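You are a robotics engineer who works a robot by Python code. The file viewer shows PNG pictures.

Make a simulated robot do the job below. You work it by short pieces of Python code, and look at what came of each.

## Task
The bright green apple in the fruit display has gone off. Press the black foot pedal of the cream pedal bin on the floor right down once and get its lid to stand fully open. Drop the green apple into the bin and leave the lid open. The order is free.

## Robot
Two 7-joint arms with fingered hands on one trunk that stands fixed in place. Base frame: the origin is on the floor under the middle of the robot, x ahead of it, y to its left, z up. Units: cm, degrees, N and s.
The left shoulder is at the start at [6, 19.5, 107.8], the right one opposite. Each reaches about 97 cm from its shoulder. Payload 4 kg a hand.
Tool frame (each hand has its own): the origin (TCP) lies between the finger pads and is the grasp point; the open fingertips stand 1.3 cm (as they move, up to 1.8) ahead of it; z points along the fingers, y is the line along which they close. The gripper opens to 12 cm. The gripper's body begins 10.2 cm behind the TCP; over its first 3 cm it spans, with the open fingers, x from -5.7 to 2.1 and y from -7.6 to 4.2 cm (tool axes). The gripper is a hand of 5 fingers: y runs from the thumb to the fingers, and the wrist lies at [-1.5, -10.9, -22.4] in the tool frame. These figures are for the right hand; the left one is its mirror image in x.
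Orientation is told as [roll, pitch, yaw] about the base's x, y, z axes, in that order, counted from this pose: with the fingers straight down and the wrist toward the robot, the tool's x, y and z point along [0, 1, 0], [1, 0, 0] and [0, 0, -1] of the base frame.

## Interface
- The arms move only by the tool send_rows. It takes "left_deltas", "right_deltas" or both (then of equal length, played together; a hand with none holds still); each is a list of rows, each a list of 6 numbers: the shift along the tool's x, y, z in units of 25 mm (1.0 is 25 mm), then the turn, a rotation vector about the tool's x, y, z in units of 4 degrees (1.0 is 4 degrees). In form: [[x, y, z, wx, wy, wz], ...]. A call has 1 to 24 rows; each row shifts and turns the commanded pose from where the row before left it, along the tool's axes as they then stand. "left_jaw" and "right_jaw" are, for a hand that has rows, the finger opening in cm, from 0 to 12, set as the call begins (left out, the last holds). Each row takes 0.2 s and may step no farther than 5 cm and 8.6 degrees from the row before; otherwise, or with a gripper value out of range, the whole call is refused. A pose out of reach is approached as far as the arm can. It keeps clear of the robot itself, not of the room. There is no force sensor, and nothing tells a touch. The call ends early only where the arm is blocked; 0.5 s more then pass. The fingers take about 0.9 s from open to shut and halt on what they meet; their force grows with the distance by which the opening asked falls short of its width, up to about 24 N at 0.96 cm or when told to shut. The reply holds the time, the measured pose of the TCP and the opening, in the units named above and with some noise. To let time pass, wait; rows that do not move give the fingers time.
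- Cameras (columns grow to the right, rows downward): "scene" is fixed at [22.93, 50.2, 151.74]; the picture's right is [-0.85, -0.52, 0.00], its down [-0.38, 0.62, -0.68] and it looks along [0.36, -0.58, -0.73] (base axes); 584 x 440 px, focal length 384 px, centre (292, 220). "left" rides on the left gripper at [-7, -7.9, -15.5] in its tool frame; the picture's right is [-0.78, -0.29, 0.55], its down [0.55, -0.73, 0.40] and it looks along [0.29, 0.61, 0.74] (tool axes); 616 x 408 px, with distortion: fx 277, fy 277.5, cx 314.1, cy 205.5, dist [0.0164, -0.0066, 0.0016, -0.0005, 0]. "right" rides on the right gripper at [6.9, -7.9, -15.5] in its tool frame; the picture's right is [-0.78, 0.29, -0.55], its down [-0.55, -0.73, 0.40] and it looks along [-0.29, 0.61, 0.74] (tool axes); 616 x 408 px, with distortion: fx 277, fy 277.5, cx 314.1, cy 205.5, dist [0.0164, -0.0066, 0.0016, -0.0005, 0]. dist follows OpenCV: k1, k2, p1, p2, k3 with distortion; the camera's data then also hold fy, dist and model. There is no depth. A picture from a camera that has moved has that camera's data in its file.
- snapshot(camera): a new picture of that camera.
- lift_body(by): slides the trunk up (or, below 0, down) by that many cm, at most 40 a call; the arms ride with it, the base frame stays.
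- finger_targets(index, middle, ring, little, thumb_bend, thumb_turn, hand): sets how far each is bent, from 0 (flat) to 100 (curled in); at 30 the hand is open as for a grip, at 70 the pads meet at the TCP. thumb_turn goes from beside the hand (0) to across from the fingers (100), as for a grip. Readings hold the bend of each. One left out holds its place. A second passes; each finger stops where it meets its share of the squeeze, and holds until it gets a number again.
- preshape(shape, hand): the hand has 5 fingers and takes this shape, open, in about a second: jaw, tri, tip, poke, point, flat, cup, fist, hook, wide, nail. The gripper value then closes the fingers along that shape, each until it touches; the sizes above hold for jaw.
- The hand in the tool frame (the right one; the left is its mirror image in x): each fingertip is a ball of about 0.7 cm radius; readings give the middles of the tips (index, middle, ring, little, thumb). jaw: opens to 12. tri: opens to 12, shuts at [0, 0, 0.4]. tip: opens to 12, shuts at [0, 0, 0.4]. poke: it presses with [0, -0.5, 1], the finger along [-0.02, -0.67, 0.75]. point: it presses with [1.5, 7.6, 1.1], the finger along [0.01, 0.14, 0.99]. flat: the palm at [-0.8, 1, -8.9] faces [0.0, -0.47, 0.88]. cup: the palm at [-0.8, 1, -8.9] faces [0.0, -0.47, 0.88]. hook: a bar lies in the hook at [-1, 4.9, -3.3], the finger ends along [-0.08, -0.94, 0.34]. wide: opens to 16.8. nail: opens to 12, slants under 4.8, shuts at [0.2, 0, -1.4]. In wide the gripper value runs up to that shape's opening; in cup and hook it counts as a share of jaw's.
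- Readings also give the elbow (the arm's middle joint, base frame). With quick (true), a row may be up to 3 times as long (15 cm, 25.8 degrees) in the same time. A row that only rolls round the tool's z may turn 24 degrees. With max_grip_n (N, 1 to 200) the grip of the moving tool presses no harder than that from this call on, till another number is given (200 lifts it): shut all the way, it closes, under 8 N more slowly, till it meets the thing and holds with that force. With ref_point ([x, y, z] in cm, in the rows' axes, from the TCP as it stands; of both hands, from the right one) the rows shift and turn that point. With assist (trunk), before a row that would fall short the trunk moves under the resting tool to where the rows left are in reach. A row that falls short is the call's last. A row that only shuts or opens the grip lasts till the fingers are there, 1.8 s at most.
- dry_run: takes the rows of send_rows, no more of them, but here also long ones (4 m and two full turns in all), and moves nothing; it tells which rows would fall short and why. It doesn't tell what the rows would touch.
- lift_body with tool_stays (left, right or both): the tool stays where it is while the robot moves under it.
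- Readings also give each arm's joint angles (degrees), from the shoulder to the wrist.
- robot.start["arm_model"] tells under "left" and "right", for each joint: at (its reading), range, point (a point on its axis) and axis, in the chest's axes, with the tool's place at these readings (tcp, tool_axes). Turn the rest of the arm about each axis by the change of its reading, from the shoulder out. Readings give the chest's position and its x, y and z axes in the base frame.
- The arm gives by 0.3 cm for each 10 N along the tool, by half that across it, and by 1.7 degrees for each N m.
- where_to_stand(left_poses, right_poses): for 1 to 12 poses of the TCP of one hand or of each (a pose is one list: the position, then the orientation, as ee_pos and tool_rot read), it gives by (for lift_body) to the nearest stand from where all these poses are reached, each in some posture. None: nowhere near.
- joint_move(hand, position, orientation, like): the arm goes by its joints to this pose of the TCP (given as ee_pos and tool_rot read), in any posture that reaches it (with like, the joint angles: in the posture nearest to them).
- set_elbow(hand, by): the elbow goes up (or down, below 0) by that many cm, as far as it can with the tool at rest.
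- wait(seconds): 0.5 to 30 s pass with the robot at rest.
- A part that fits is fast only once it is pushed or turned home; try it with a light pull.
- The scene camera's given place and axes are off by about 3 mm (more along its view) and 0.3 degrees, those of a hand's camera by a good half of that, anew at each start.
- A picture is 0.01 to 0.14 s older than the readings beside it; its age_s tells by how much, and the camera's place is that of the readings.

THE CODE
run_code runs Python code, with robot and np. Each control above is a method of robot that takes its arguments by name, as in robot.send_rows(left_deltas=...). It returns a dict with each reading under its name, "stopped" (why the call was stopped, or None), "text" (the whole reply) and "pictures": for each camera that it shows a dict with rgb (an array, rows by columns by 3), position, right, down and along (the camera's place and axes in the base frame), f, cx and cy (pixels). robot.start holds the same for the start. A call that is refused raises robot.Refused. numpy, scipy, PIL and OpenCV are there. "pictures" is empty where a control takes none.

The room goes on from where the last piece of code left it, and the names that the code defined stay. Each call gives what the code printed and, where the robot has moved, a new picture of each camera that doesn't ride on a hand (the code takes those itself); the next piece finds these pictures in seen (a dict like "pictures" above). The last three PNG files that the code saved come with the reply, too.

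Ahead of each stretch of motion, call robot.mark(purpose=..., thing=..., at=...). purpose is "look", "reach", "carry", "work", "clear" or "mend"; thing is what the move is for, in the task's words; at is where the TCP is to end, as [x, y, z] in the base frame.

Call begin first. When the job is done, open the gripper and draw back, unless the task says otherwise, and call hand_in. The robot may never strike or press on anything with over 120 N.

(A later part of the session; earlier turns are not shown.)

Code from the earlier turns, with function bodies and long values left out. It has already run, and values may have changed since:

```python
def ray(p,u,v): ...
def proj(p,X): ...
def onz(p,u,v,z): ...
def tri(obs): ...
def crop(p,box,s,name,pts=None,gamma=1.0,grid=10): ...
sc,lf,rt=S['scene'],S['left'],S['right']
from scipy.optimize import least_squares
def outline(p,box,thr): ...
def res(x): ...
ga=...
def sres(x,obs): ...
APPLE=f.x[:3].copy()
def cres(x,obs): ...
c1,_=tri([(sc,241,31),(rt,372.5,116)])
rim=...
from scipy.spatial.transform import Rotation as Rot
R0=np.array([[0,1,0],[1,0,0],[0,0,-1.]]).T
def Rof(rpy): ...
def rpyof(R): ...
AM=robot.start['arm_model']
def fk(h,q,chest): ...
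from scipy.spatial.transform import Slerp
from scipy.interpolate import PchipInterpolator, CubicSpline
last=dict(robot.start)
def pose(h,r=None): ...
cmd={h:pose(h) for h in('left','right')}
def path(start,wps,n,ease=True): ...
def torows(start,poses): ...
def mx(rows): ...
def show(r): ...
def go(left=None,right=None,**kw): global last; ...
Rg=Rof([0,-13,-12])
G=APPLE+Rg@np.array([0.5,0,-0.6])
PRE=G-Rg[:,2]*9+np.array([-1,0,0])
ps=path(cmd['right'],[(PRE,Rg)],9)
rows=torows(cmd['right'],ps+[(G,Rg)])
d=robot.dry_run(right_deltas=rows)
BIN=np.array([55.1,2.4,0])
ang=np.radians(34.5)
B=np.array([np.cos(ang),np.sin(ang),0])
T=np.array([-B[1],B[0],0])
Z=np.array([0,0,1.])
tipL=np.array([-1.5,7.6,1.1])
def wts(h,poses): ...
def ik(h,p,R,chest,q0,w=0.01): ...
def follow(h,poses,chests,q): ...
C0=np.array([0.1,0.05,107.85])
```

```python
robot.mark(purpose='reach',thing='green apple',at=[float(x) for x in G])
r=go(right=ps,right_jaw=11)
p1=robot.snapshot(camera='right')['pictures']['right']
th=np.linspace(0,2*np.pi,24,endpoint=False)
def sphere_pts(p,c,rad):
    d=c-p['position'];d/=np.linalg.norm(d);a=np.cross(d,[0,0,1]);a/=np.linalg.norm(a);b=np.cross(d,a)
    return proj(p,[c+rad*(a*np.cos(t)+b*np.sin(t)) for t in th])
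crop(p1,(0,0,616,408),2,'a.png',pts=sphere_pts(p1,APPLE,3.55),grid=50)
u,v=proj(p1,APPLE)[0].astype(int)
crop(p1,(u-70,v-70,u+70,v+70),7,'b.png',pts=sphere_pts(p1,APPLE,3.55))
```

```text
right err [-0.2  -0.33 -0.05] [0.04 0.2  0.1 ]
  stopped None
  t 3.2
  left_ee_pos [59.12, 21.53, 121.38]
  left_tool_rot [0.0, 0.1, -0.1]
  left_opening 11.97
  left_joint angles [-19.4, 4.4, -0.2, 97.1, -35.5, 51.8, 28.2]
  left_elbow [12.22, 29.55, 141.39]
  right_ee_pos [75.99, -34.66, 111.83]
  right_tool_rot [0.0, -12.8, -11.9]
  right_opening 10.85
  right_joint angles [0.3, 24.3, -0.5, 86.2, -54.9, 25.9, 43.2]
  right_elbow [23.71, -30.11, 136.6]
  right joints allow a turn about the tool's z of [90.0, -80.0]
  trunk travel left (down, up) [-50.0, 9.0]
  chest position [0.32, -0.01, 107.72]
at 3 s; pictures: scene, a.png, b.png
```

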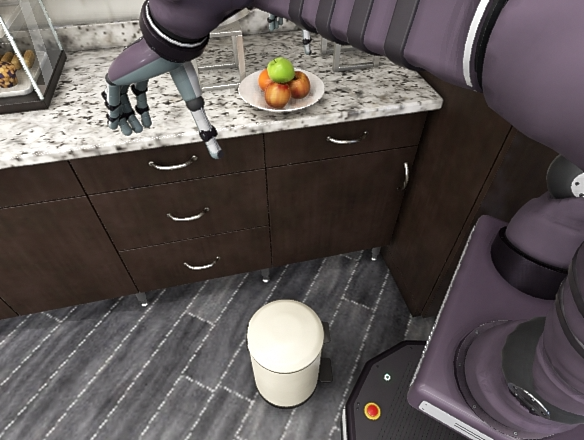

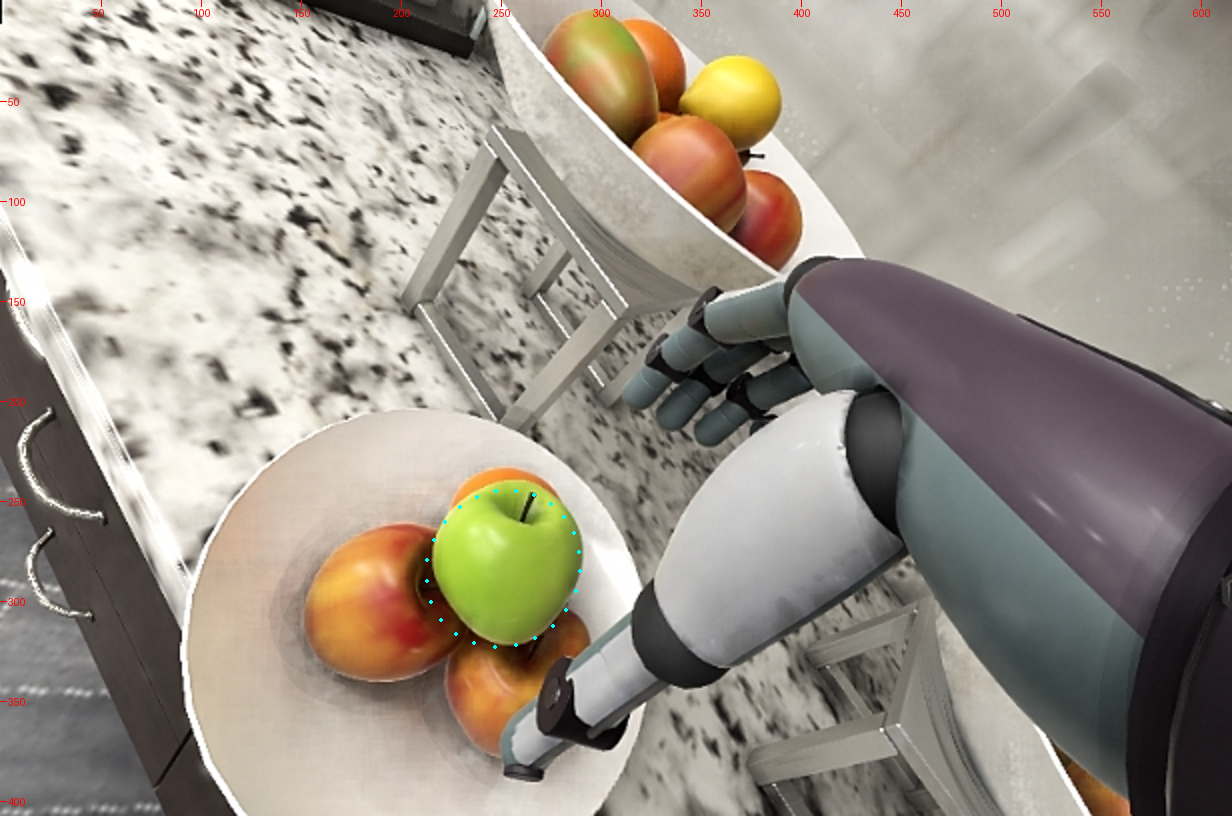

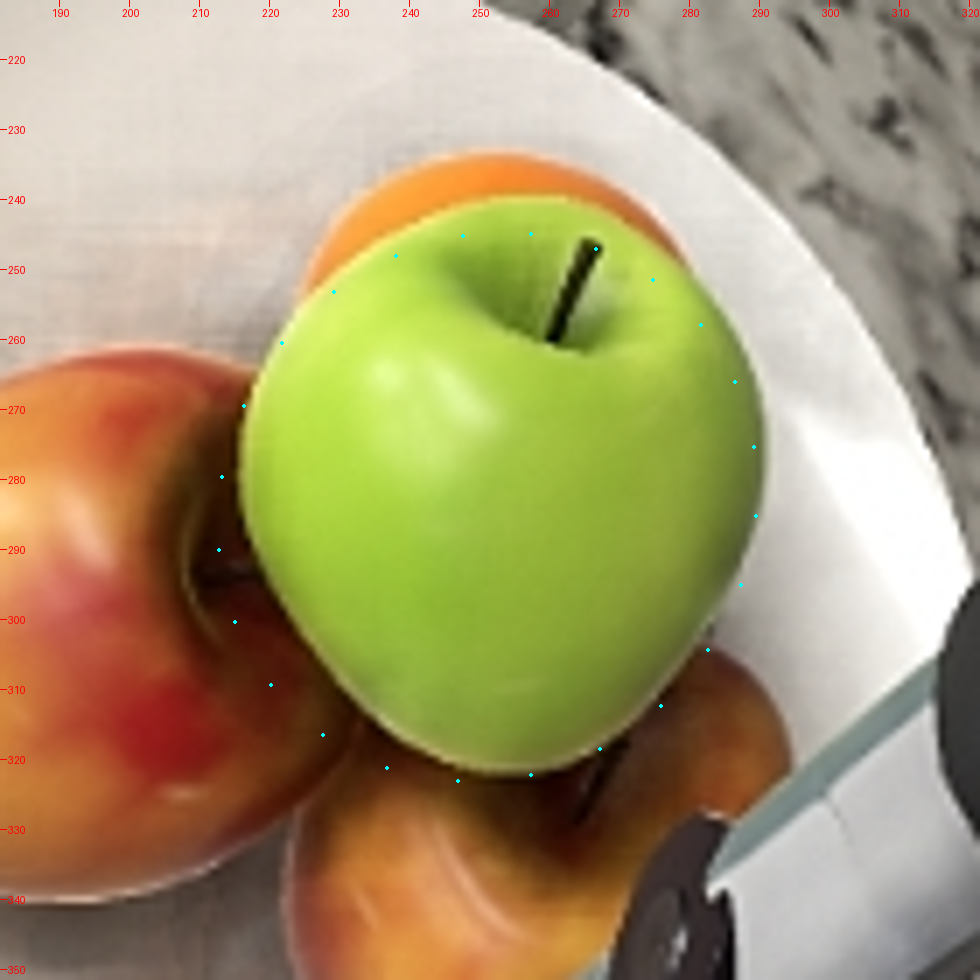

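```python
ga['p1']=(p1,[(257,239.3),(238,245),(223,257),(216,273),(218,290),(226,306),(238,318),(254,322),(268,318),(280,304),(288,290),(290.8,276),(286,258),(275,246)])
f=least_squares(sres,np.r_[APPLE,3.5],args=(ga,));print(f.x);APPLE=f.x[:3].copy()
print('stem',tri([(sc,273.3,58.5),(rt,334.6,157.8),(p1,266,246)]))
cmd['right']=pose('right')
Rg=Rof([0,-11,-12])
G=APPLE+Rg@np.array([0.45,0,-0.4]);print(G)
robot.mark(purpose='reach',thing='green apple',at=[float(x) for x in G])
ps=path(cmd['right'],[(G-Rg[:,2]*4.5,Rg),(G,Rg)],6)
r=go(right=ps)
p2=robot.snapshot(camera='right')['pictures']['right']
crop(p2,(0,0,616,408),2,'a.png',pts=sphere_pts(p2,APPLE,3.55),grid=50)
crop(r['pictures']['scene'] if r['pictures'] else robot.snapshot(camera='scene')['pictures']['scene'],(220,10,340,125),8,'b.png')
print(r['right_fingertips'])
```

```text
[ 79.52 -35.45 102.41   3.59]
stem (array([ 81.13, -34.64, 105.51]), [0.2718599652843944, 0.10165589514836222, 0.2594658334769967])
[ 79.54 -35.   102.8 ]
right err [-0.18  0.27  0.07] [-0.16 -0.27 -0.02]
  stopped None
  t 5.0
  left_ee_pos [59.11, 21.54, 121.39]
  left_tool_rot [0.0, 0.1, -0.1]
  left_opening 11.97
  left_joint angles [-19.4, 4.3, -0.2, 97.1, -35.5, 51.8, 28.2]
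  left_elbow [12.22, 29.55, 141.39]
  right_ee_pos [79.36, -34.73, 102.87]
  right_tool_rot [-0.1, -11.3, -12.0]
  right_opening 10.85
  right_joint angles [0.0, 34.6, -6.2, 83.1, -57.8, 18.6, 48.1]
  right_elbow [29.01, -29.15, 132.92]
  right joints allow a turn about the tool's z of [80.0, -70.0]
  trunk travel left (down, up) [-50.0, 9.0]
  chest position [0.34, -0.01, 107.72]
[[0.66, 6.25, 0.54], [-1.1, 6.29, 0.54], [-2.87, 6.33, -0.01], [-4.27, 6.59, -1.62], [0.03, -6.33, 0.34]]
at 5 s; pictures: scene, a.png, b.png
```

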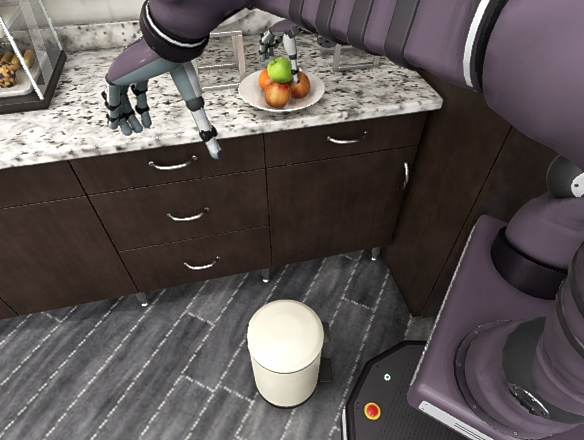

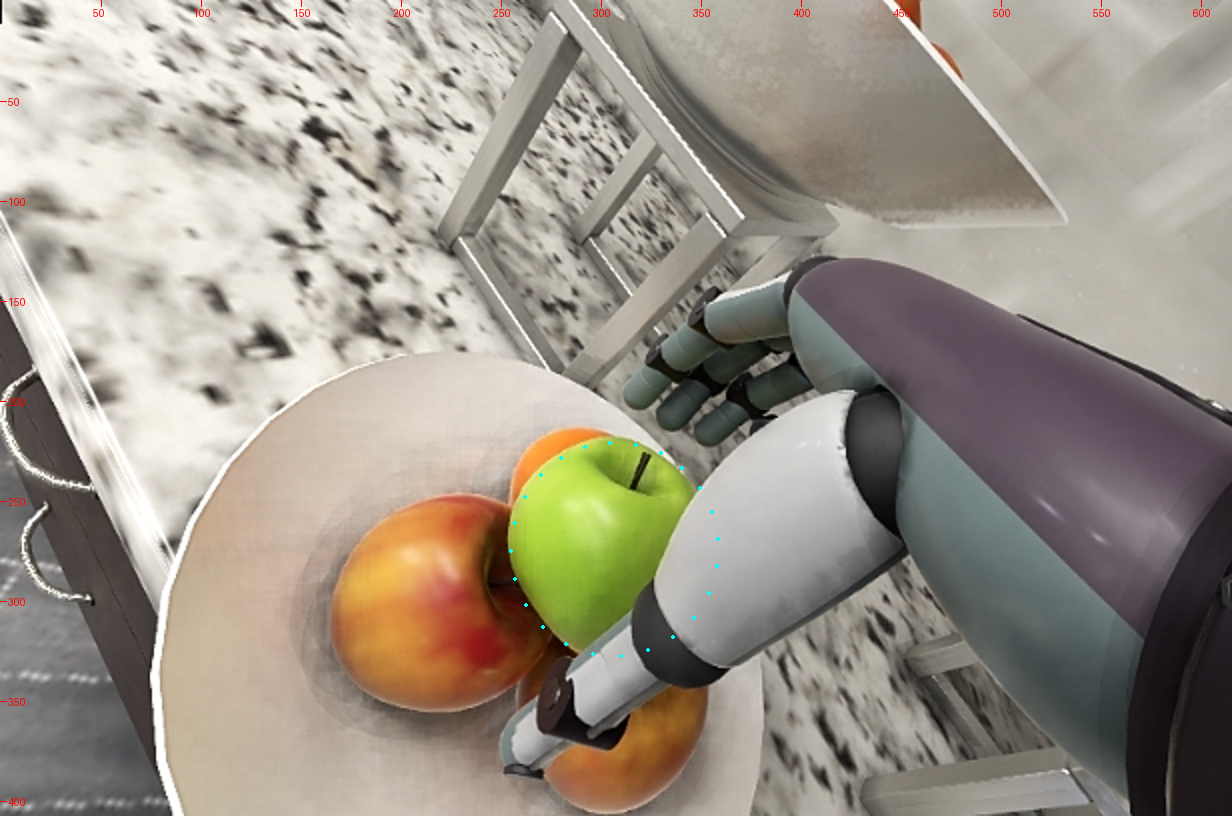

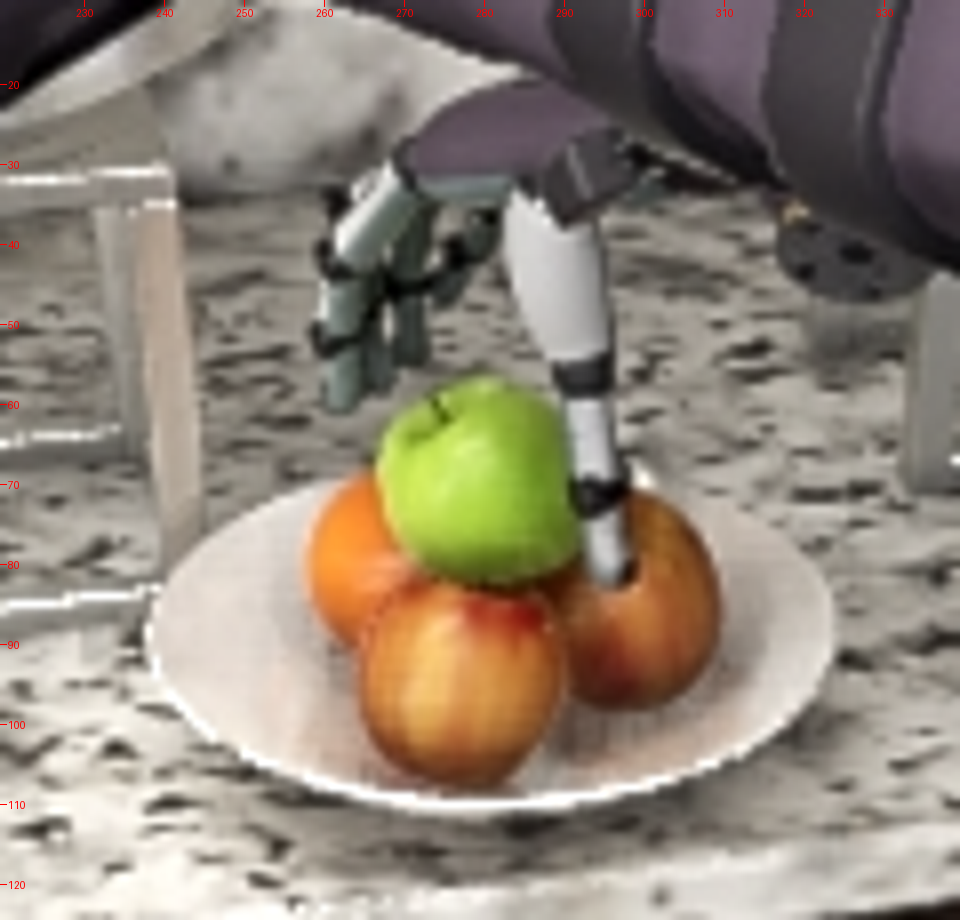

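```python
cmd['right']=pose('right')
G2=APPLE+Rg@np.array([0.4,0,0.0])
robot.mark(purpose='reach',thing='green apple',at=[float(x) for x in G2])
r=go(right=[(G2,Rg)]*5,right_jaw=0,max_grip_n=14)
print(r['right_fingertips'],r['right_bend'])
p3=robot.snapshot(camera='right')['pictures']['right']
crop(p3,(120,120,480,408),3,'a.png',pts=sphere_pts(p3,APPLE,3.55),grid=50)
crop(robot.snapshot(camera='scene')['pictures']['scene'],(220,10,340,125),8,'b.png')
```

```text
right err [0.11 0.09 0.19] [0.31 0.04 0.16]
  stopped None
  t 6.5
  left_ee_pos [59.12, 21.53, 121.38]
  left_tool_rot [0.0, 0.1, -0.1]
  left_opening 11.97
  left_joint angles [-19.4, 4.3, -0.1, 97.1, -35.5, 51.8, 28.2]
  left_elbow [12.22, 29.55, 141.39]
  right_ee_pos [79.72, -34.97, 102.6]
  right_tool_rot [0.3, -10.9, -11.9]
  right_opening 7.25
  right_joint angles [1.5, 35.4, -4.6, 81.8, -56.6, 19.1, 46.5]
  right_elbow [29.31, -29.45, 132.52]
  right joints allow a turn about the tool's z of [80.0, -70.0]
  trunk travel left (down, up) [-50.0, 9.0]
  chest position [0.35, -0.01, 107.72]
[[0.61, 4.32, 0.58], [-1.07, 4.24, 0.45], [-2.68, 4.16, -0.06], [-4.2, 4.21, -1.45], [0.07, -4.29, 0.39]] [45.0, 47.0, 48.0, 49.0, 46.0, 99.0]
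at 6 s; pictures: scene, a.png, b.png
```

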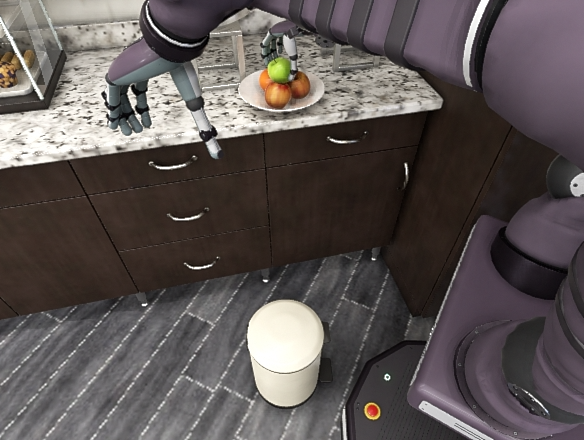

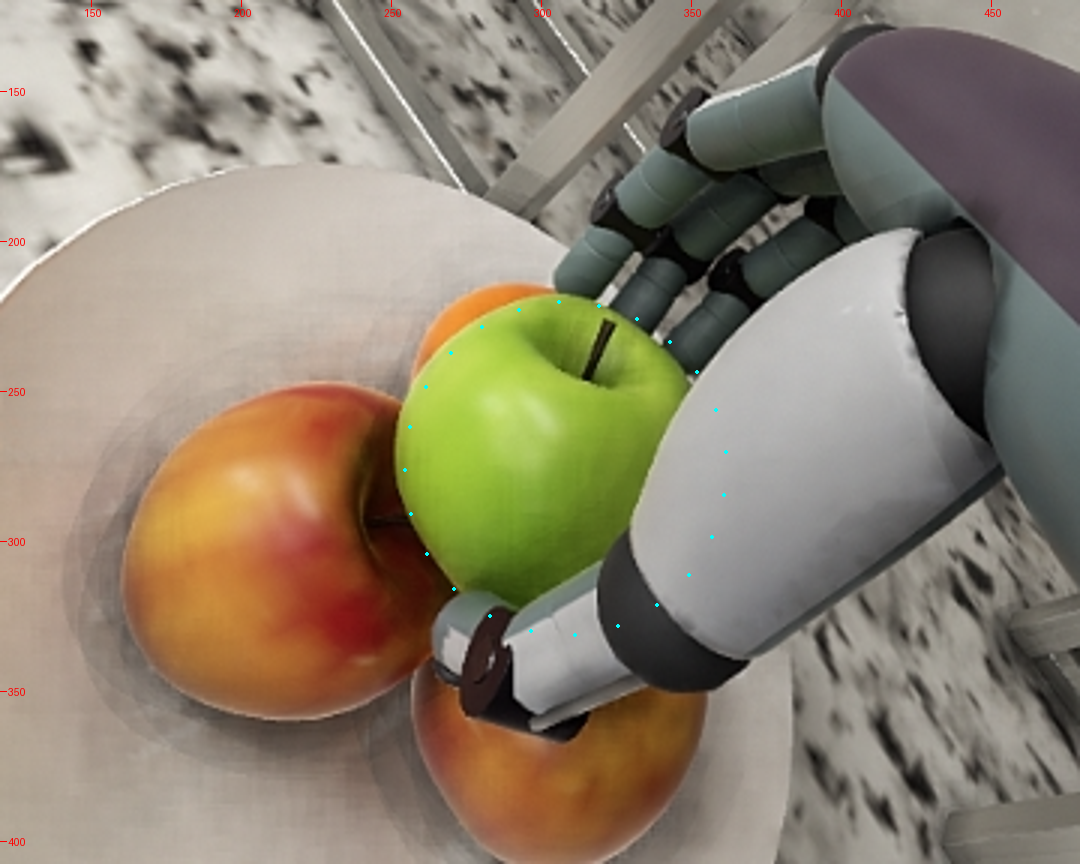

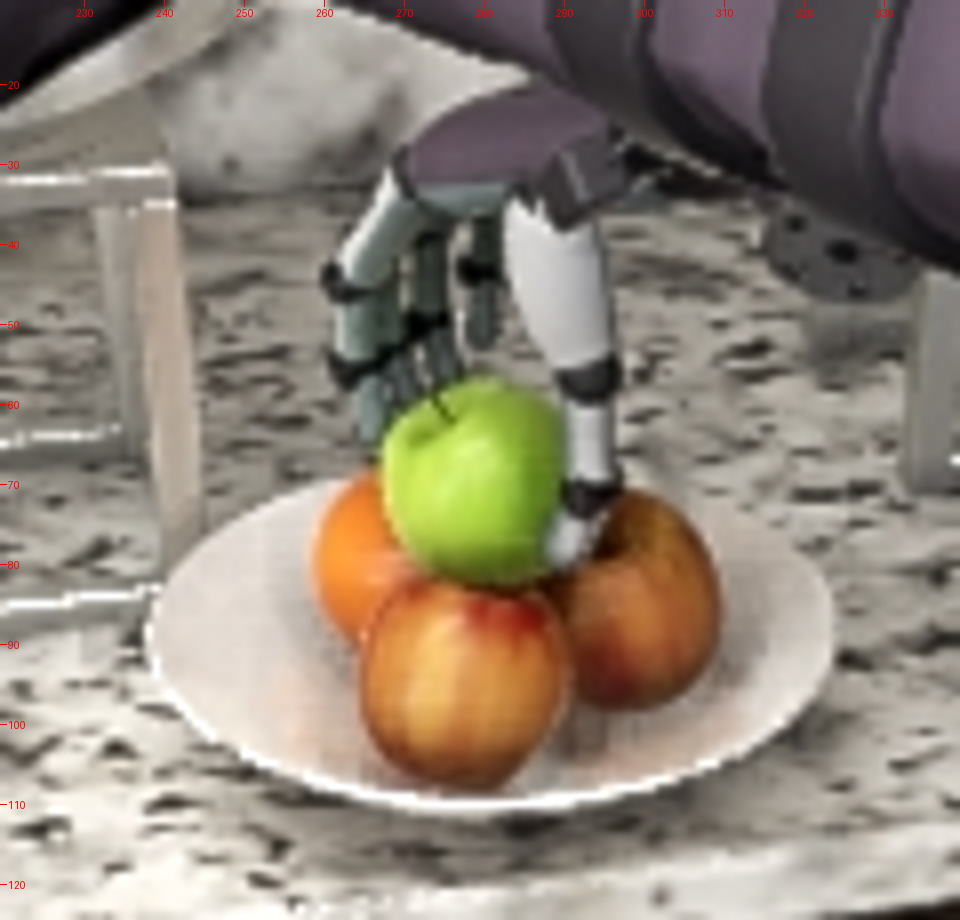

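```python
robot.mark(purpose='carry',thing='green apple',at=[55,1,38])
ps=path(cmd['right'],[(G2+[-0.3,0,2.5],Rg),(G2+[-2.5,0.5,6],Rg)],5)
r=go(right=ps)
print(r['right_fingertips'],r['right_bend'])
p4=robot.snapshot(camera='right')['pictures']['right']
crop(p4,(120,120,480,408),3,'a.png',grid=50)
crop(robot.snapshot(camera='scene')['pictures']['scene'],(220,10,340,125),8,'b.png')
# plan ahead
Rp=Rof([0,22,48])
def Lpose(rr,z,t=0,R=None):
    R=Rp if R is None else R
    return (BIN-B*rr+T*t+Z*z-R@tipL,R)
L1=Lpose(19,70+0)
print(L1[0])
pl=path(cmd['left'],[L1],17)
q=last['left_joint angles']
seq=pl+[Lpose(19,30)]+[Lpose(15.7+3.3*(z-8)/22 if z>8 else 15.7,z) for z in (26,22,18,14,10,6,3,0.8)]
ch=[C0]*17+[C0-Z*40]*9
for (q,e,P),s in zip(follow('left',seq,ch,q),seq): print(s[0],q,round(e,2),P[3],P[5])
```

```text
right err [-0.06  0.06  0.05] [0.31 0.04 0.06]
  stopped None
  t 7.9
  left_ee_pos [59.1, 21.54, 121.39]
  left_tool_rot [0.0, 0.1, -0.1]
  left_opening 11.97
  left_joint angles [-19.4, 4.4, -0.2, 97.1, -35.5, 51.9, 28.2]
  left_elbow [12.22, 29.55, 141.39]
  right_ee_pos [77.05, -34.5, 108.46]
  right_tool_rot [0.3, -10.9, -12.0]
  right_opening 6.55
  right_joint angles [1.3, 28.3, -0.6, 83.8, -53.0, 25.4, 41.8]
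  right_elbow [25.79, -30.2, 134.82]
  right joints allow a turn about the tool's z of [90.0, -70.0]
  trunk travel left (down, up) [-50.0, 9.0]
  chest position [0.32, -0.01, 107.72]
[[0.56, 4.24, 0.5], [-1.23, 4.13, 0.48], [-2.7, 3.58, -0.05], [-4.2, 3.84, -1.44], [-0.01, -3.95, 0.41]] [46.0, 48.0, 52.0, 52.0, 49.0, 100.0]
[ 33.89 -12.29  73.87]
[ 58.39  20.53 119.98] [-20.     4.42  -0.17 100.38 -37.45  50.47  32.59] 0.0 [ 12.01  29.42 141.37] [ 47.78  21.9  142.47]
[ 57.    18.67 117.36] [-21.28   3.65   0.17 106.56 -41.24  48.89  41.28] 0.01 [ 11.51  29.46 141.44] [ 46.78  19.76 140.05]
[ 55.36  16.47 114.28] [-22.7    3.41   0.67 113.03 -45.46  47.49  51.54] 0.01 [ 11.31  29.36 141.5 ] [ 45.63  17.26 137.19]
[ 53.72  14.28 111.19] [-24.13   3.88   1.16 118.7  -49.35  46.46  61.79] 0.01 [ 11.5   29.08 141.55] [ 44.49  14.79 134.32]
[ 52.08  12.08 108.11] [-25.64   5.06   1.6  123.62 -52.87  45.68  71.96] 0.01 [ 12.06  28.58 141.59] [ 43.37  12.35 131.44]
[ 50.44   9.88 105.02] [-27.27   6.95   1.95 127.82 -56.01  45.03  82.03] 0.01 [ 12.98  27.83 141.61] [ 42.27   9.95 128.55]
[ 48.8    7.69 101.94] [-29.03   9.55   2.2  131.3  -58.8   44.4   91.97] 0.01 [ 14.21  26.76 141.58] [ 41.18   7.57 125.65]
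[47.16  5.49 98.85] [-30.92  12.84   2.33 134.08 -61.25  43.69 101.76] 0.01 [ 15.71  25.36 141.45] [ 40.11   5.23 122.74]
[45.53  3.3  95.77] [-32.91  16.78   2.37 136.14 -63.4   42.84 111.36] 0.01 [ 17.41  23.58 141.17] [ 39.05   2.92 119.82]
[43.89  1.1  92.68] [-34.97  21.32   2.33 137.48 -65.29  41.79 120.71] 0.01 [ 19.21  21.42 140.69] [ 38.     0.64 116.88]
[42.25 -1.09 89.6 ] [-37.06  26.35   2.25 138.09 -66.92  40.53 129.73] 0.01 [ 21.01  18.92 139.96] [ 36.95  -1.61 113.93]
[40.61 -3.29 86.51] [-39.15  31.79   2.17 137.99 -68.3   39.08 138.34] 0.01 [ 22.72  16.12 138.92] [ 35.91  -3.82 110.97]
[38.97 -5.48 83.43] [-41.19  37.5    2.15 137.18 -69.39  37.47 146.43] 0.01 [ 24.23  13.12 137.57] [ 34.87  -6.   108.  ]
[37.33 -7.68 80.34] [-43.16  43.38   2.22 135.68 -70.16  35.76 153.92] 0.0 [ 25.49  10.02 135.89] [ 33.84  -8.14 105.  ]
[35.69 -9.87 77.26] [-45.02  49.35   2.42 133.54 -70.58  34.02 160.73] 0.0 [ 26.46   6.93 133.91] [ 32.8  -10.25 102.  ]
[ 34.46 -11.52  74.95] [-46.31  53.83   2.69 131.52 -70.65  32.76 165.35] 0.0 [ 27.     4.68 132.23] [ 32.01 -11.82  99.73]
[ 33.89 -12.29  73.87] [-46.87  55.92   2.85 130.46 -70.61  32.19 167.37] 0.0 [ 27.2    3.67 131.4 ] [ 31.65 -12.54  98.67]
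[ 33.89 -12.29  33.87] [-46.88  55.92   2.85 130.46 -70.62  32.19 167.38] 0.0 [27.2   3.66 91.4 ] [ 31.64 -12.54  58.67]
[ 34.38 -11.95  29.87] [-52.78  62.42  -5.62 128.38 -73.22  23.72 171.  ] 0.03 [26.18 -0.46 89.04] [ 32.17 -12.22  54.68]
[ 34.88 -11.61  25.87] [-62.31  71.22 -15.74 125.24 -68.79  11.88 171.  ] 0.04 [22.9  -6.02 85.66] [ 32.66 -11.89  50.68]
[ 35.37 -11.27  21.87] [-67.29  80.2  -21.07 121.41 -64.83   3.75 171.  ] 0.02 [20.84 -9.71 81.28] [ 33.14 -11.53  46.68]
[ 35.87 -10.93  17.87] [-69.38  88.43 -23.71 116.88 -61.59  -1.38 171.  ] 0.01 [ 19.81 -11.87  76.72] [ 33.63 -11.19  42.68]
[ 36.36 -10.59  13.87] [-69.69  95.85 -24.98 111.69 -59.07  -4.3  171.  ] 0.01 [ 19.5  -12.92  72.31] [ 34.12 -10.84  38.67]
[ 36.61 -10.42   9.87] [-69.   102.54 -25.26 105.88 -57.02  -5.33 171.  ] 0.0 [ 19.53 -13.21  68.17] [ 34.37 -10.67  34.67]
[ 36.61 -10.42   6.87] [-68.   107.18 -25.02 101.11 -55.84  -5.05 171.  ] 0.0 [ 19.68 -13.04  65.24] [ 34.36 -10.67  31.67]
[ 36.61 -10.42   4.67] [-66.89 110.44 -24.77  97.35 -55.33  -4.41 171.  ] 0.0 [ 19.92 -12.7   63.16] [ 34.36 -10.67  29.47]
at 8 s; pictures: scene, a.png, b.png
```

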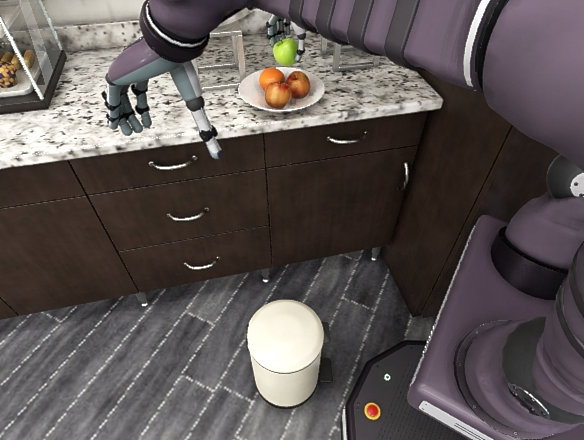

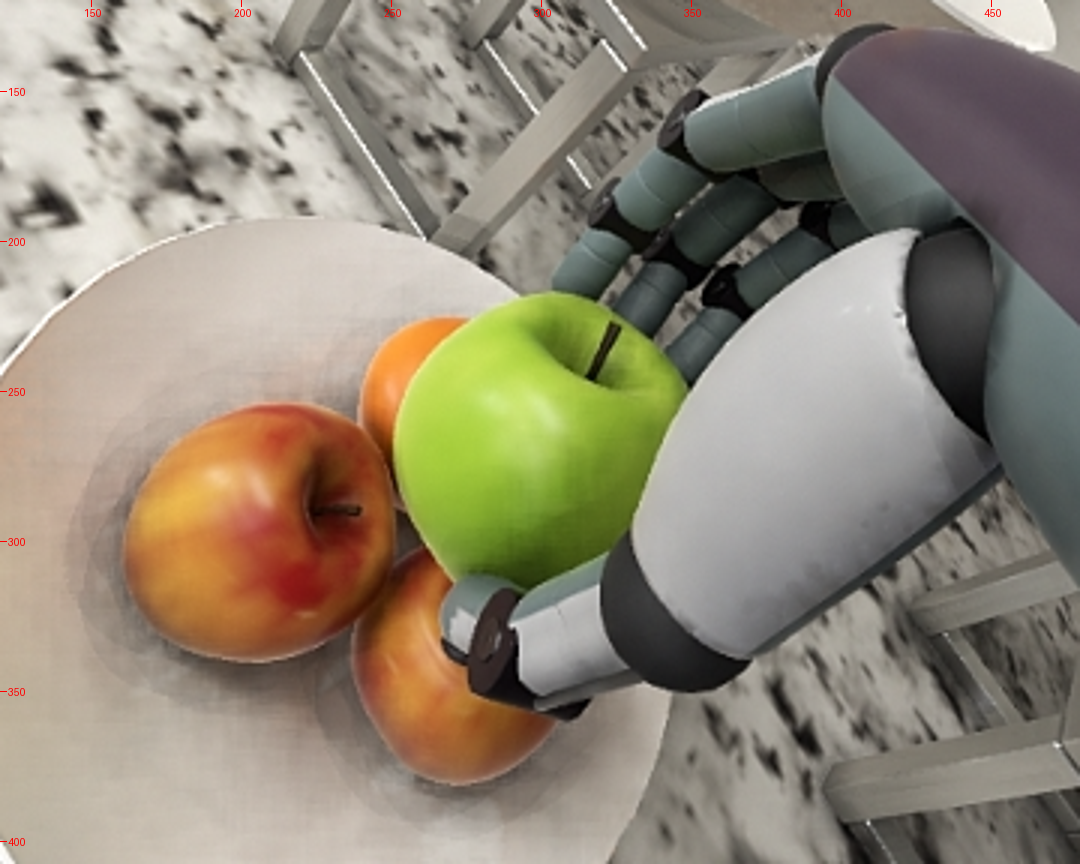

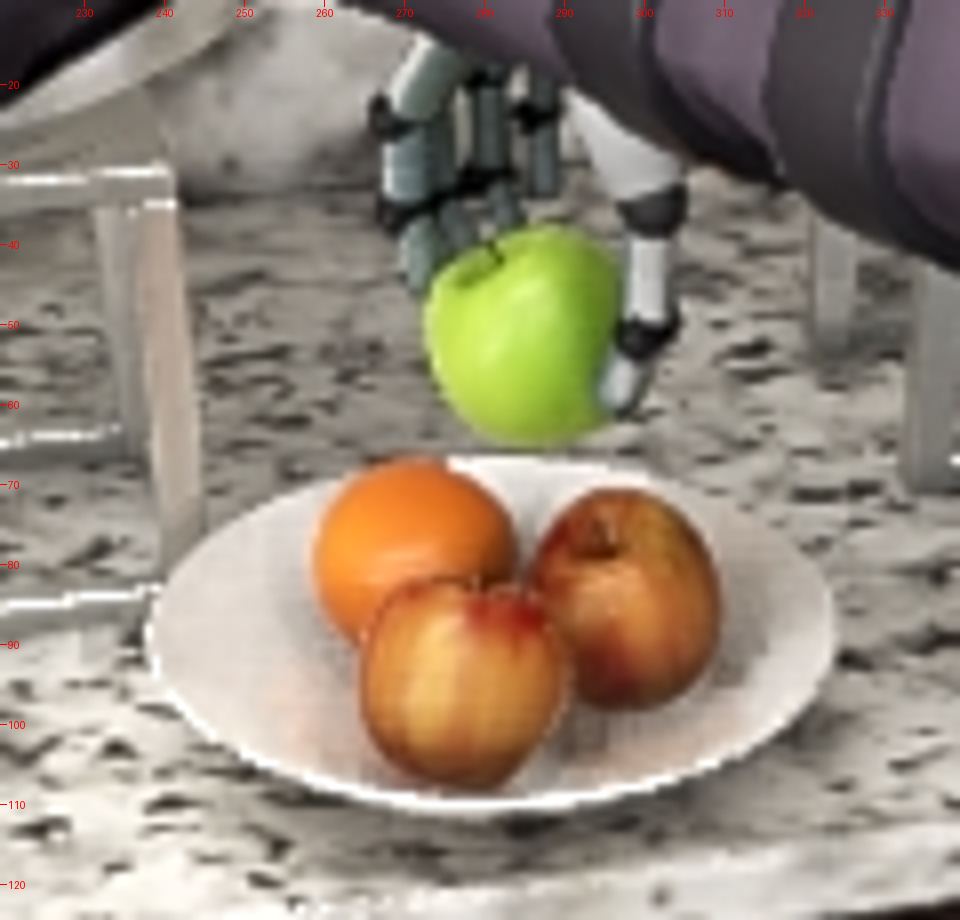

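```python
def ik_elb(h,p,R,chest,q0,elb,we=0.02):
    lo,hi=np.array(AM[h]['range']).T
    def f(q):
        a,A,P=fk(h,q,chest);return np.r_[a-p,np.degrees(Rot.from_matrix(A@R.T).as_rotvec())*.5,we*(P[3]-elb)]
    s=least_squares(f,np.clip(q0,lo+1.1,hi-1.1),bounds=(lo+1,hi-1));return s.x,np.linalg.norm(s.fun[:6])
rng=np.random.default_rng(0)
lo,hi=np.array(AM['left']['range']).T
for dz in (40,):
  for elb in ([25,25,45],[35,15,65],[28,-3,70]):
    sols=[]
    for k in range(25):
        q,e=ik_elb('left',*Lpose(15.7,0.8),C0-Z*dz,rng.uniform(lo,hi),np.array(elb))
        if e<0.3 and not any(np.abs(q-s).max()<5 for s in sols): sols.append(q)
    print(dz,elb)
    for q in sols: print('   ',q.round(),fk('left',q,C0-Z*dz)[2][3])
print(robot.dry_run(left_deltas=torows(cmd['left'],pl))['text'])
```

```text
40 [25, 25, 45]
    [ 18. 117.  43.  79.  49. -74. -42.] [35.46 19.63 48.23]
    [ -25.  100.   -1.   99. -112.   34. -171.] [36.8   2.57 63.71]
    [-66. 111. -21.  91. -17.   3. 132.] [ 20.23 -12.53  62.9 ]
    [ -72.  113.  -30.   99.  -68.  -13. -171.] [ 17.23 -13.53  61.88]
    [ -52.  105.  -28.   91. -163.   -3.  -97.] [27.95 -8.13 65.16]
    [  21.  117.   31.   96. -137.   77.  158.] [34.62 21.42 47.12]
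40 [35, 15, 65]
    [ -26.  100.   -1.   99. -112.   34. -171.] [36.75  2.46 63.76]
    [-65. 110. -22.  95. -36.   0. 151.] [ 20.53 -12.44  63.25]
    [ -52.  105.  -28.   91. -163.   -3.  -97.] [27.96 -8.12 65.17]
    [ -8. 105.  19.  76.  78. -51. -29.] [38.63  9.79 58.17]
    [   3.  107.   19.   97. -125.   61.  171.] [38.73 15.31 55.04]
40 [28, -3, 70]
    [-46. 104. -23.  82. 151. -12. -56.] [30.23 -6.11 64.77]
    [-65. 110. -22.  95. -38.  -0. 153.] [ 20.5  -12.46  63.27]
    [ -52.  105.  -28.   91. -163.   -3.  -97.] [27.94 -8.14 65.17]
    [ -45.  102.  -17.   99. -111.   13. -154.] [30.65 -5.81 65.75]
every row is in reach
left fingertips at the last pose, as now bent (base frame): [[38.3, -8.3, 71.0], [37.1, -7.1, 71.0], [36.0, -5.8, 71.4], [35.4, -4.2, 73.0], [29.6, -17.0, 76.3]]
at 8 s; pictures: scene
```

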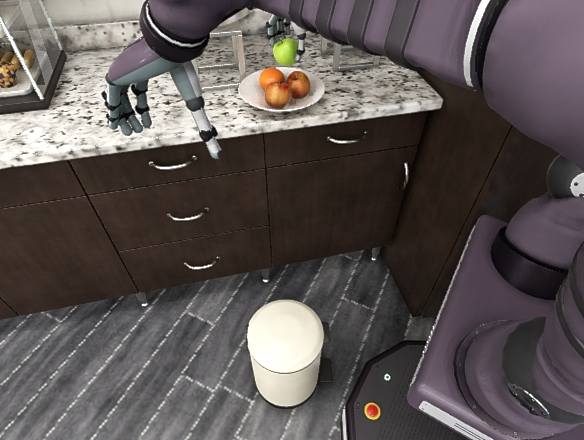

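```python
import time
HINGE=BIN+B*12.85+Z*34.6
def lidpts(a):
    pts=[np.array([12.7*np.cos(t)-12.85,12.7*np.sin(t),1.2]) for t in np.linspace(0,2*np.pi,32,endpoint=False)]+[np.array([-28,t,1.]) for t in(-4.2,-2,0,2,4.2)]
    pts=np.array(pts);c,s=np.cos(np.radians(a)),np.sin(np.radians(a))
    b=pts[:,0]*c+pts[:,2]*s;z=-pts[:,0]*s+pts[:,2]*c
    return HINGE+np.outer(b,B)+np.outer(pts[:,1],T)+np.outer(z,Z)
SW=np.vstack([lidpts(a) for a in range(0,60,5)])
def segd(P,a,b):
    d=b-a;s=np.clip((P-a)@d/(d@d),0,1);return np.linalg.norm(P-a-np.outer(s,d),axis=1),s
def clr(P):
    d,s=segd(SW,P[5],P[4]);c1=(d-(4.8+1.5*s)).min()
    d,s=segd(SW,P[5],P[6]);return min(c1,(d-4.8).min())
def flip(q):
    return np.array([*q[:4],(q[4]+360)%360-180,-q[5],(q[6]+360)%360-180])
t0=time.time();res_=[]
for dz in (40,48):
 for yaw in (45,60,75,90):
  for pit in (14,22):
   for roll in (-10,0):
    R=Rof([roll,pit,yaw]);p,_=Lpose(15.7,0.8,-1.0,R)
    for elb in ([36,5,62],[30,-5,62],[22,-12,60]):
        q,e=ik_elb('left',p,R,C0-Z*dz,np.array([-30,102,0,90,100,-30,-30.]),np.array(elb))
        if e>0.3: continue
        P=fk('left',q,C0-Z*dz)[2]
        res_.append((dz,yaw,pit,roll,q,P[3],P[5],clr(P)))
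print(time.time()-t0)
for x in res_:
    if x[7]>2.5 and abs(x[4][5])>15: print(x[:4],x[4].round(),x[5].round(),x[6].round(),round(x[7],1))
```

```text
17.95600724220276
(40, 45, 14, -10) [-42. 107.  -6.  78.  89. -32.   1.] [30. -5. 62.] [ 29. -11.  27.] 6.6
(40, 45, 14, 0) [-43. 107. -11.  73. 117. -30. -30.] [31. -5. 63.] [ 32. -14.  28.] 5.7
(40, 45, 22, -10) [-43. 104. -13.  81.  92. -17.   2.] [31. -6. 64.] [32. -8. 29.] 4.6
(40, 60, 14, -10) [-42. 108.  -7.  71. 108. -34.  -4.] [30. -5. 61.] [ 30. -15.  27.] 6.6
(40, 60, 14, 0) [-43. 108. -14.  68. 135. -33. -33.] [30. -5. 62.] [ 34. -16.  28.] 5.4
(40, 60, 14, 0) [-53. 109. -25.  73. 163. -25. -49.] [27. -9. 62.] [ 34. -16.  28.] 7.5
(40, 60, 22, -10) [-43. 105. -14.  77. 114. -19.  -6.] [31. -5. 64.] [ 32. -11.  29.] 4.9
(40, 60, 22, 0) [-44. 104. -21.  77. 156. -18. -52.] [31. -5. 64.] [ 36. -13.  29.] 3.3
(40, 60, 22, 0) [-46. 105. -23.  78. 163. -17. -56.] [30. -6. 64.] [ 36. -13.  29.] 3.6
(40, 75, 14, -10) [-42. 110. -10.  65. 127. -37.  -8.] [30. -5. 61.] [ 33. -18.  27.] 6.2
(40, 75, 14, -10) [-56. 112. -26.  71. 163. -26. -26.] [ 25. -10.  61.] [ 33. -18.  27.] 9.2
(40, 75, 14, 0) [-43. 110. -17.  63. 152. -38. -34.] [30. -5. 61.] [ 37. -18.  28.] 4.7
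(40, 75, 14, 0) [-47. 110. -23.  65. 163. -35. -40.] [29. -7. 61.] [ 37. -18.  28.] 5.7
(40, 75, 22, -10) [-43. 106. -15.  74. 133. -22. -10.] [31. -5. 63.] [ 34. -14.  29.] 4.8
(40, 75, 22, 0) [-42. 105. -21.  73. 163. -24. -45.] [31. -5. 63.] [ 38. -15.  29.] 2.6
(40, 75, 22, 0) [-42. 105. -21.  73. 163. -24. -45.] [31. -5. 63.] [ 38. -15.  29.] 2.7
(40, 90, 14, -10) [-43. 112. -15.  58. 146. -41. -10.] [30. -6. 59.] [ 36. -20.  27.] 5.6
(40, 90, 14, -10) [-50. 113. -23.  61. 163. -37. -18.] [27. -8. 60.] [ 36. -20.  27.] 7.2
(40, 90, 14, 0) [-41. 112. -19.  56. 163. -44. -31.] [30. -5. 59.] [ 40. -20.  28.] 3.2
(40, 90, 14, 0) [-41. 112. -19.  56. 163. -44. -31.] [30. -5. 59.] [ 40. -20.  28.] 3.2
(40, 90, 22, -10) [-43. 107. -18.  70. 149. -26. -11.] [31. -5. 62.] [ 36. -16.  29.] 4.5
(40, 90, 22, -10) [-48. 107. -23.  72. 163. -23. -19.] [29. -7. 63.] [ 36. -16.  29.] 5.3
(48, 45, 14, -10) [-45.  95.  -6.  91.  90. -31.   3.] [31. -6. 62.] [ 29. -11.  27.] 6.7
(48, 45, 14, 0) [-46.  94. -11.  86. 117. -30. -30.] [31. -6. 63.] [ 32. -14.  28.] 5.8
(48, 45, 22, -10) [-47.  92. -12.  94.  92. -17.   2.] [31. -6. 64.] [32. -8. 29.] 4.6
(48, 60, 14, -10) [-45.  96.  -7.  85. 109. -34.  -3.] [31. -6. 62.] [ 30. -15.  27.] 6.6
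(48, 60, 14, 0) [-46.  95. -13.  82. 134. -33. -32.] [31. -6. 62.] [ 34. -16.  28.] 5.4
(48, 60, 14, 0) [-57.  97. -25.  87. 163. -24. -51.] [26. -9. 62.] [ 34. -16.  28.] 7.6
(48, 60, 22, -10) [-46.  92. -13.  90. 114. -19.  -6.] [31. -6. 64.] [ 32. -11.  29.] 4.9
(48, 60, 22, 0) [-47.  92. -21.  90. 155. -19. -52.] [31. -5. 64.] [ 36. -13.  29.] 3.3
(48, 60, 22, 0) [-49.  92. -23.  91. 163. -17. -58.] [30. -6. 64.] [ 36. -13.  29.] 3.7
(48, 75, 14, -10) [-46.  97. -10.  79. 127. -37.  -6.] [31. -6. 61.] [ 33. -18.  27.] 6.2
(48, 75, 14, -10) [-60.  99. -26.  85. 163. -24. -28.] [ 24. -11.  62.] [ 33. -18.  27.] 9.4
(48, 75, 14, 0) [-46.  97. -16.  77. 150. -37. -33.] [31. -6. 61.] [ 37. -18.  28.] 4.7
(48, 75, 14, 0) [-52.  97. -22.  79. 163. -33. -41.] [29. -8. 61.] [ 37. -18.  28.] 5.8
(48, 75, 22, -10) [-46.  93. -15.  87. 132. -22.  -9.] [31. -6. 63.] [ 34. -14.  29.] 4.8
(48, 75, 22, 0) [-46.  92. -21.  87. 163. -24. -46.] [31. -5. 64.] [ 38. -15.  29.] 2.7
(48, 75, 22, 0) [-46.  92. -21.  87. 163. -24. -46.] [31. -5. 64.] [ 38. -15.  29.] 2.7
(48, 90, 14, -10) [-46.  99. -13.  73. 144. -40.  -8.] [30. -6. 60.] [ 36. -20.  27.] 5.5
(48, 90, 14, -10) [-54. 100. -23.  77. 163. -35. -19.] [27. -9. 60.] [ 36. -20.  27.] 7.4
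(48, 90, 14, 0) [-46.  98. -19.  72. 163. -42. -31.] [31. -6. 60.] [ 40. -20.  28.] 3.3
(48, 90, 14, 0) [-46.  98. -19.  72. 163. -42. -31.] [31. -6. 60.] [ 40. -20.  28.] 3.4
(48, 90, 22, -10) [-47.  94. -17.  83. 148. -26. -10.] [31. -6. 63.] [ 36. -16.  29.] 4.4
(48, 90, 22, -10) [-52.  95. -23.  86. 163. -22. -20.] [29. -7. 63.] [ 36. -16.  29.] 5.4
at 8 s; pictures: none, as the robot has not moved
```

```python
Rp=Rof([2,16,62])
cmd['left']=pose('left')
L1=Lpose(19.8,57,-0.5)
N=21
pl=path(cmd['left'],[(np.array([54,13,98.]),Rof([0,2,10])),(np.array([43,-3,73.]),Rof([2,9,38])),L1],N)
RW=(np.array([54,-18.,106]),Rof([0,-8,25]))
pr=path(cmd['right'],[(np.array([66,-27,108.5]),Rof([0,-10,4])),RW],12);pr=pr+[pr[-1]]*(N-12)
print(mx(torows(cmd['left'],pl)),mx(torows(cmd['right'],pr)))
seq=pl+[L1.__class__((L1[0]-Z*40,L1[1]))]+[Lpose(rr,z,-0.5) for rr,z in ((18,13),(16,9),(15.7,5),(15.7,0.8))]
ch=[C0]*N+[C0-Z*40]*5
FL=follow('left',seq,ch,last['left_joint angles']);FR=follow('right',pr,[C0]*N,last['right_joint angles'])
def armpts(P,s): return np.vstack([np.linspace(P[3],P[4],3),np.linspace(P[4],P[5],6),np.linspace(P[5],s[0],6)])
for i,((q,e,P),s) in enumerate(zip(FL,seq)):
    ex=''
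    if i<N:
        a=armpts(P,s);b=armpts(FR[i][2],pr[i]);ex=(round(np.linalg.norm(a[:,None]-b[None],axis=2).min()),FR[i][2][3].round())
    print(s[0].round(),q.round(),round(e,2),P[3].round(),P[5].round(),round(clr(P),1),ex)
print(FR[-1][0])
print(robot.dry_run(left_deltas=torows(cmd['left'],pl),right_deltas=torows(cmd['right'],pr))['text'])
print(wts('left',seq[-5:]),wts('left',[Lpose(15.7,-0.7,-0.5)]))
```

```text
(np.float64(3.99), np.float64(5.09)) (np.float64(2.78), np.float64(3.82))
[ 59.  21. 120.] [-19.   5.  -1. 100. -37.  49.  31.] 0.0 [ 12.  29. 141.] [ 48.  22. 142.] 75.6 (53, array([ 25., -30., 136.]))
[ 58.  20. 116.] [-20.   4.  -1. 107. -41.  45.  38.] 0.01 [ 12.  29. 141.] [ 48.  21. 139.] 72.2 (52, array([ 24., -30., 137.]))
[ 58.  19. 113.] [-20.   5.  -2. 113. -47.  41.  46.] 0.01 [ 12.  29. 141.] [ 47.  20. 135.] 68.3 (50, array([ 21., -30., 138.]))
[ 57.  18. 109.] [-21.   6.  -3. 120. -54.  37.  56.] 0.01 [ 13.  29. 141.] [ 46.  18. 132.] 64.5 (48, array([ 20., -31., 139.]))
[ 56.  16. 105.] [-22.   7.  -4. 125. -63.  34.  68.] 0.01 [ 14.  29. 141.] [ 46.  17. 128.] 60.7 (46, array([ 18., -31., 139.]))
[ 55.  15. 102.] [-23.   9.  -5. 130. -72.  32.  80.] 0.02 [ 15.  28. 141.] [ 45.  15. 125.] 57.0 (43, array([ 16., -31., 140.]))
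[54. 13. 99.] [-23.  12.  -7. 133. -83.  30.  93.] 0.02 [ 16.  27. 141.] [ 44.  13. 121.] 53.4 (40, array([ 14., -31., 140.]))
[53. 12. 95.] [-24.  16.  -7. 136. -90.  31. 106.] 0.01 [ 18.  26. 140.] [ 43.  11. 118.] 50.0 (36, array([ 13., -31., 141.]))
[52. 10. 92.] [-24.  21.  -7. 137. -95.  33. 118.] 0.01 [ 21.  25. 140.] [ 43.   9. 115.] 46.6 (33, array([ 12., -31., 141.]))
[51.  8. 89.] [-25.  26.  -6. 138. -99.  35. 128.] 0.01 [ 23.  23. 139.] [ 42.   6. 112.] 43.4 (29, array([ 10., -31., 141.]))
[49.  6. 86.] [ -26.   31.   -5.  138. -100.   38.  137.] 0.01 [ 25.  21. 138.] [ 41.   4. 109.] 40.4 (26, array([ 10., -31., 141.]))
[48.  4. 82.] [ -28.   37.   -4.  138. -100.   40.  145.] 0.0 [ 27.  18. 136.] [ 40.   1. 106.] 37.7 (24, array([  9., -31., 141.]))
[46.  2. 79.] [-29.  43.  -2. 136. -99.  42. 152.] 0.0 [ 29.  15. 134.] [ 39.  -1. 103.] 35.2 (23, array([  9., -31., 141.]))
[45. -0. 76.] [-31.  49.  -1. 134. -97.  43. 157.] 0.0 [ 31.  13. 132.] [ 38.  -4. 100.] 33.0 (22, array([  9., -31., 141.]))
[43. -3. 74.] [-32.  54.   1. 132. -95.  44. 162.] 0.0 [ 32.  10. 130.] [37. -6. 97.] 31.2 (22, array([  9., -31., 141.]))
[42. -5. 71.] [-33.  60.   2. 128. -92.  45. 168.] 0.0 [ 33.   8. 128.] [36. -9. 95.] 29.7 (23, array([  9., -31., 141.]))
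[40. -7. 68.] [-44.  65.  -4. 125. -83.  36. 171.] 0.1 [ 30.   2. 126.] [ 35. -11.  92.] 28.7 (23, array([  9., -31., 141.]))
[38. -9. 65.] [-54.  72.  -9. 121. -70.  29. 171.] 0.03 [ 27.  -4. 124.] [ 34. -13.  90.] 27.9 (23, array([  9., -31., 141.]))
[ 37. -12.  63.] [-57.  77.  -8. 116. -61.  28. 171.] 0.01 [ 25.  -6. 122.] [ 33. -16.  87.] 27.5 (23, array([  9., -31., 141.]))
[ 35. -14.  61.] [-58.  80.  -7. 112. -55.  28. 171.] 0.0 [ 25.  -8. 120.] [ 32. -17.  86.] 27.4 (23, array([  9., -31., 141.]))
[ 34. -15.  60.] [-59.  82.  -6. 110. -52.  28. 171.] 0.0 [ 24.  -8. 119.] [ 32. -18.  85.] 27.4 (23, array([  9., -31., 141.]))
[ 34. -15.  20.] [-59.  82.  -6. 110. -52.  28. 171.] 0.0 [24. -8. 79.] [ 32. -18.  45.] 8.9 
[ 36. -14.  16.] [-58.  88.  -8. 105. -54.  25. 171.] 0.0 [25. -9. 76.] [ 33. -17.  41.] 7.0 
[ 38. -13.  12.] [-55.  94. -11. 100. -55.  23. 171.] 0.0 [26. -9. 72.] [ 35. -16.  37.] 6.1 
[ 38. -12.   8.] [-54. 100. -11.  94. -56.  23. 171.] 0.0 [27. -9. 68.] [ 35. -16.  33.] 7.0 
[ 38. -12.   4.] [-52. 107. -11.  87. -56.  23. 171.] 0.0 [27. -9. 64.] [ 35. -16.  29.] 7.2 
[  2.28  -0.61  13.52 125.91 -18.22  15.84  -5.24]
every row is in reach
left fingertips at the last pose, as now bent (base frame): [[38.0, -9.5, 57.9], [36.5, -8.6, 58.0], [35.2, -7.6, 58.5], [34.2, -6.4, 60.2], [31.5, -20.5, 61.9]]
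right fingertips at the last pose, as now bent (base frame): [[57.7, -15.6, 106.2], [58.4, -17.3, 106.2], [58.5, -18.9, 106.6], [59.2, -20.2, 108.1], [50.7, -19.5, 105.2]]
-50.0 -50.0
at 8 s; pictures: scene
```

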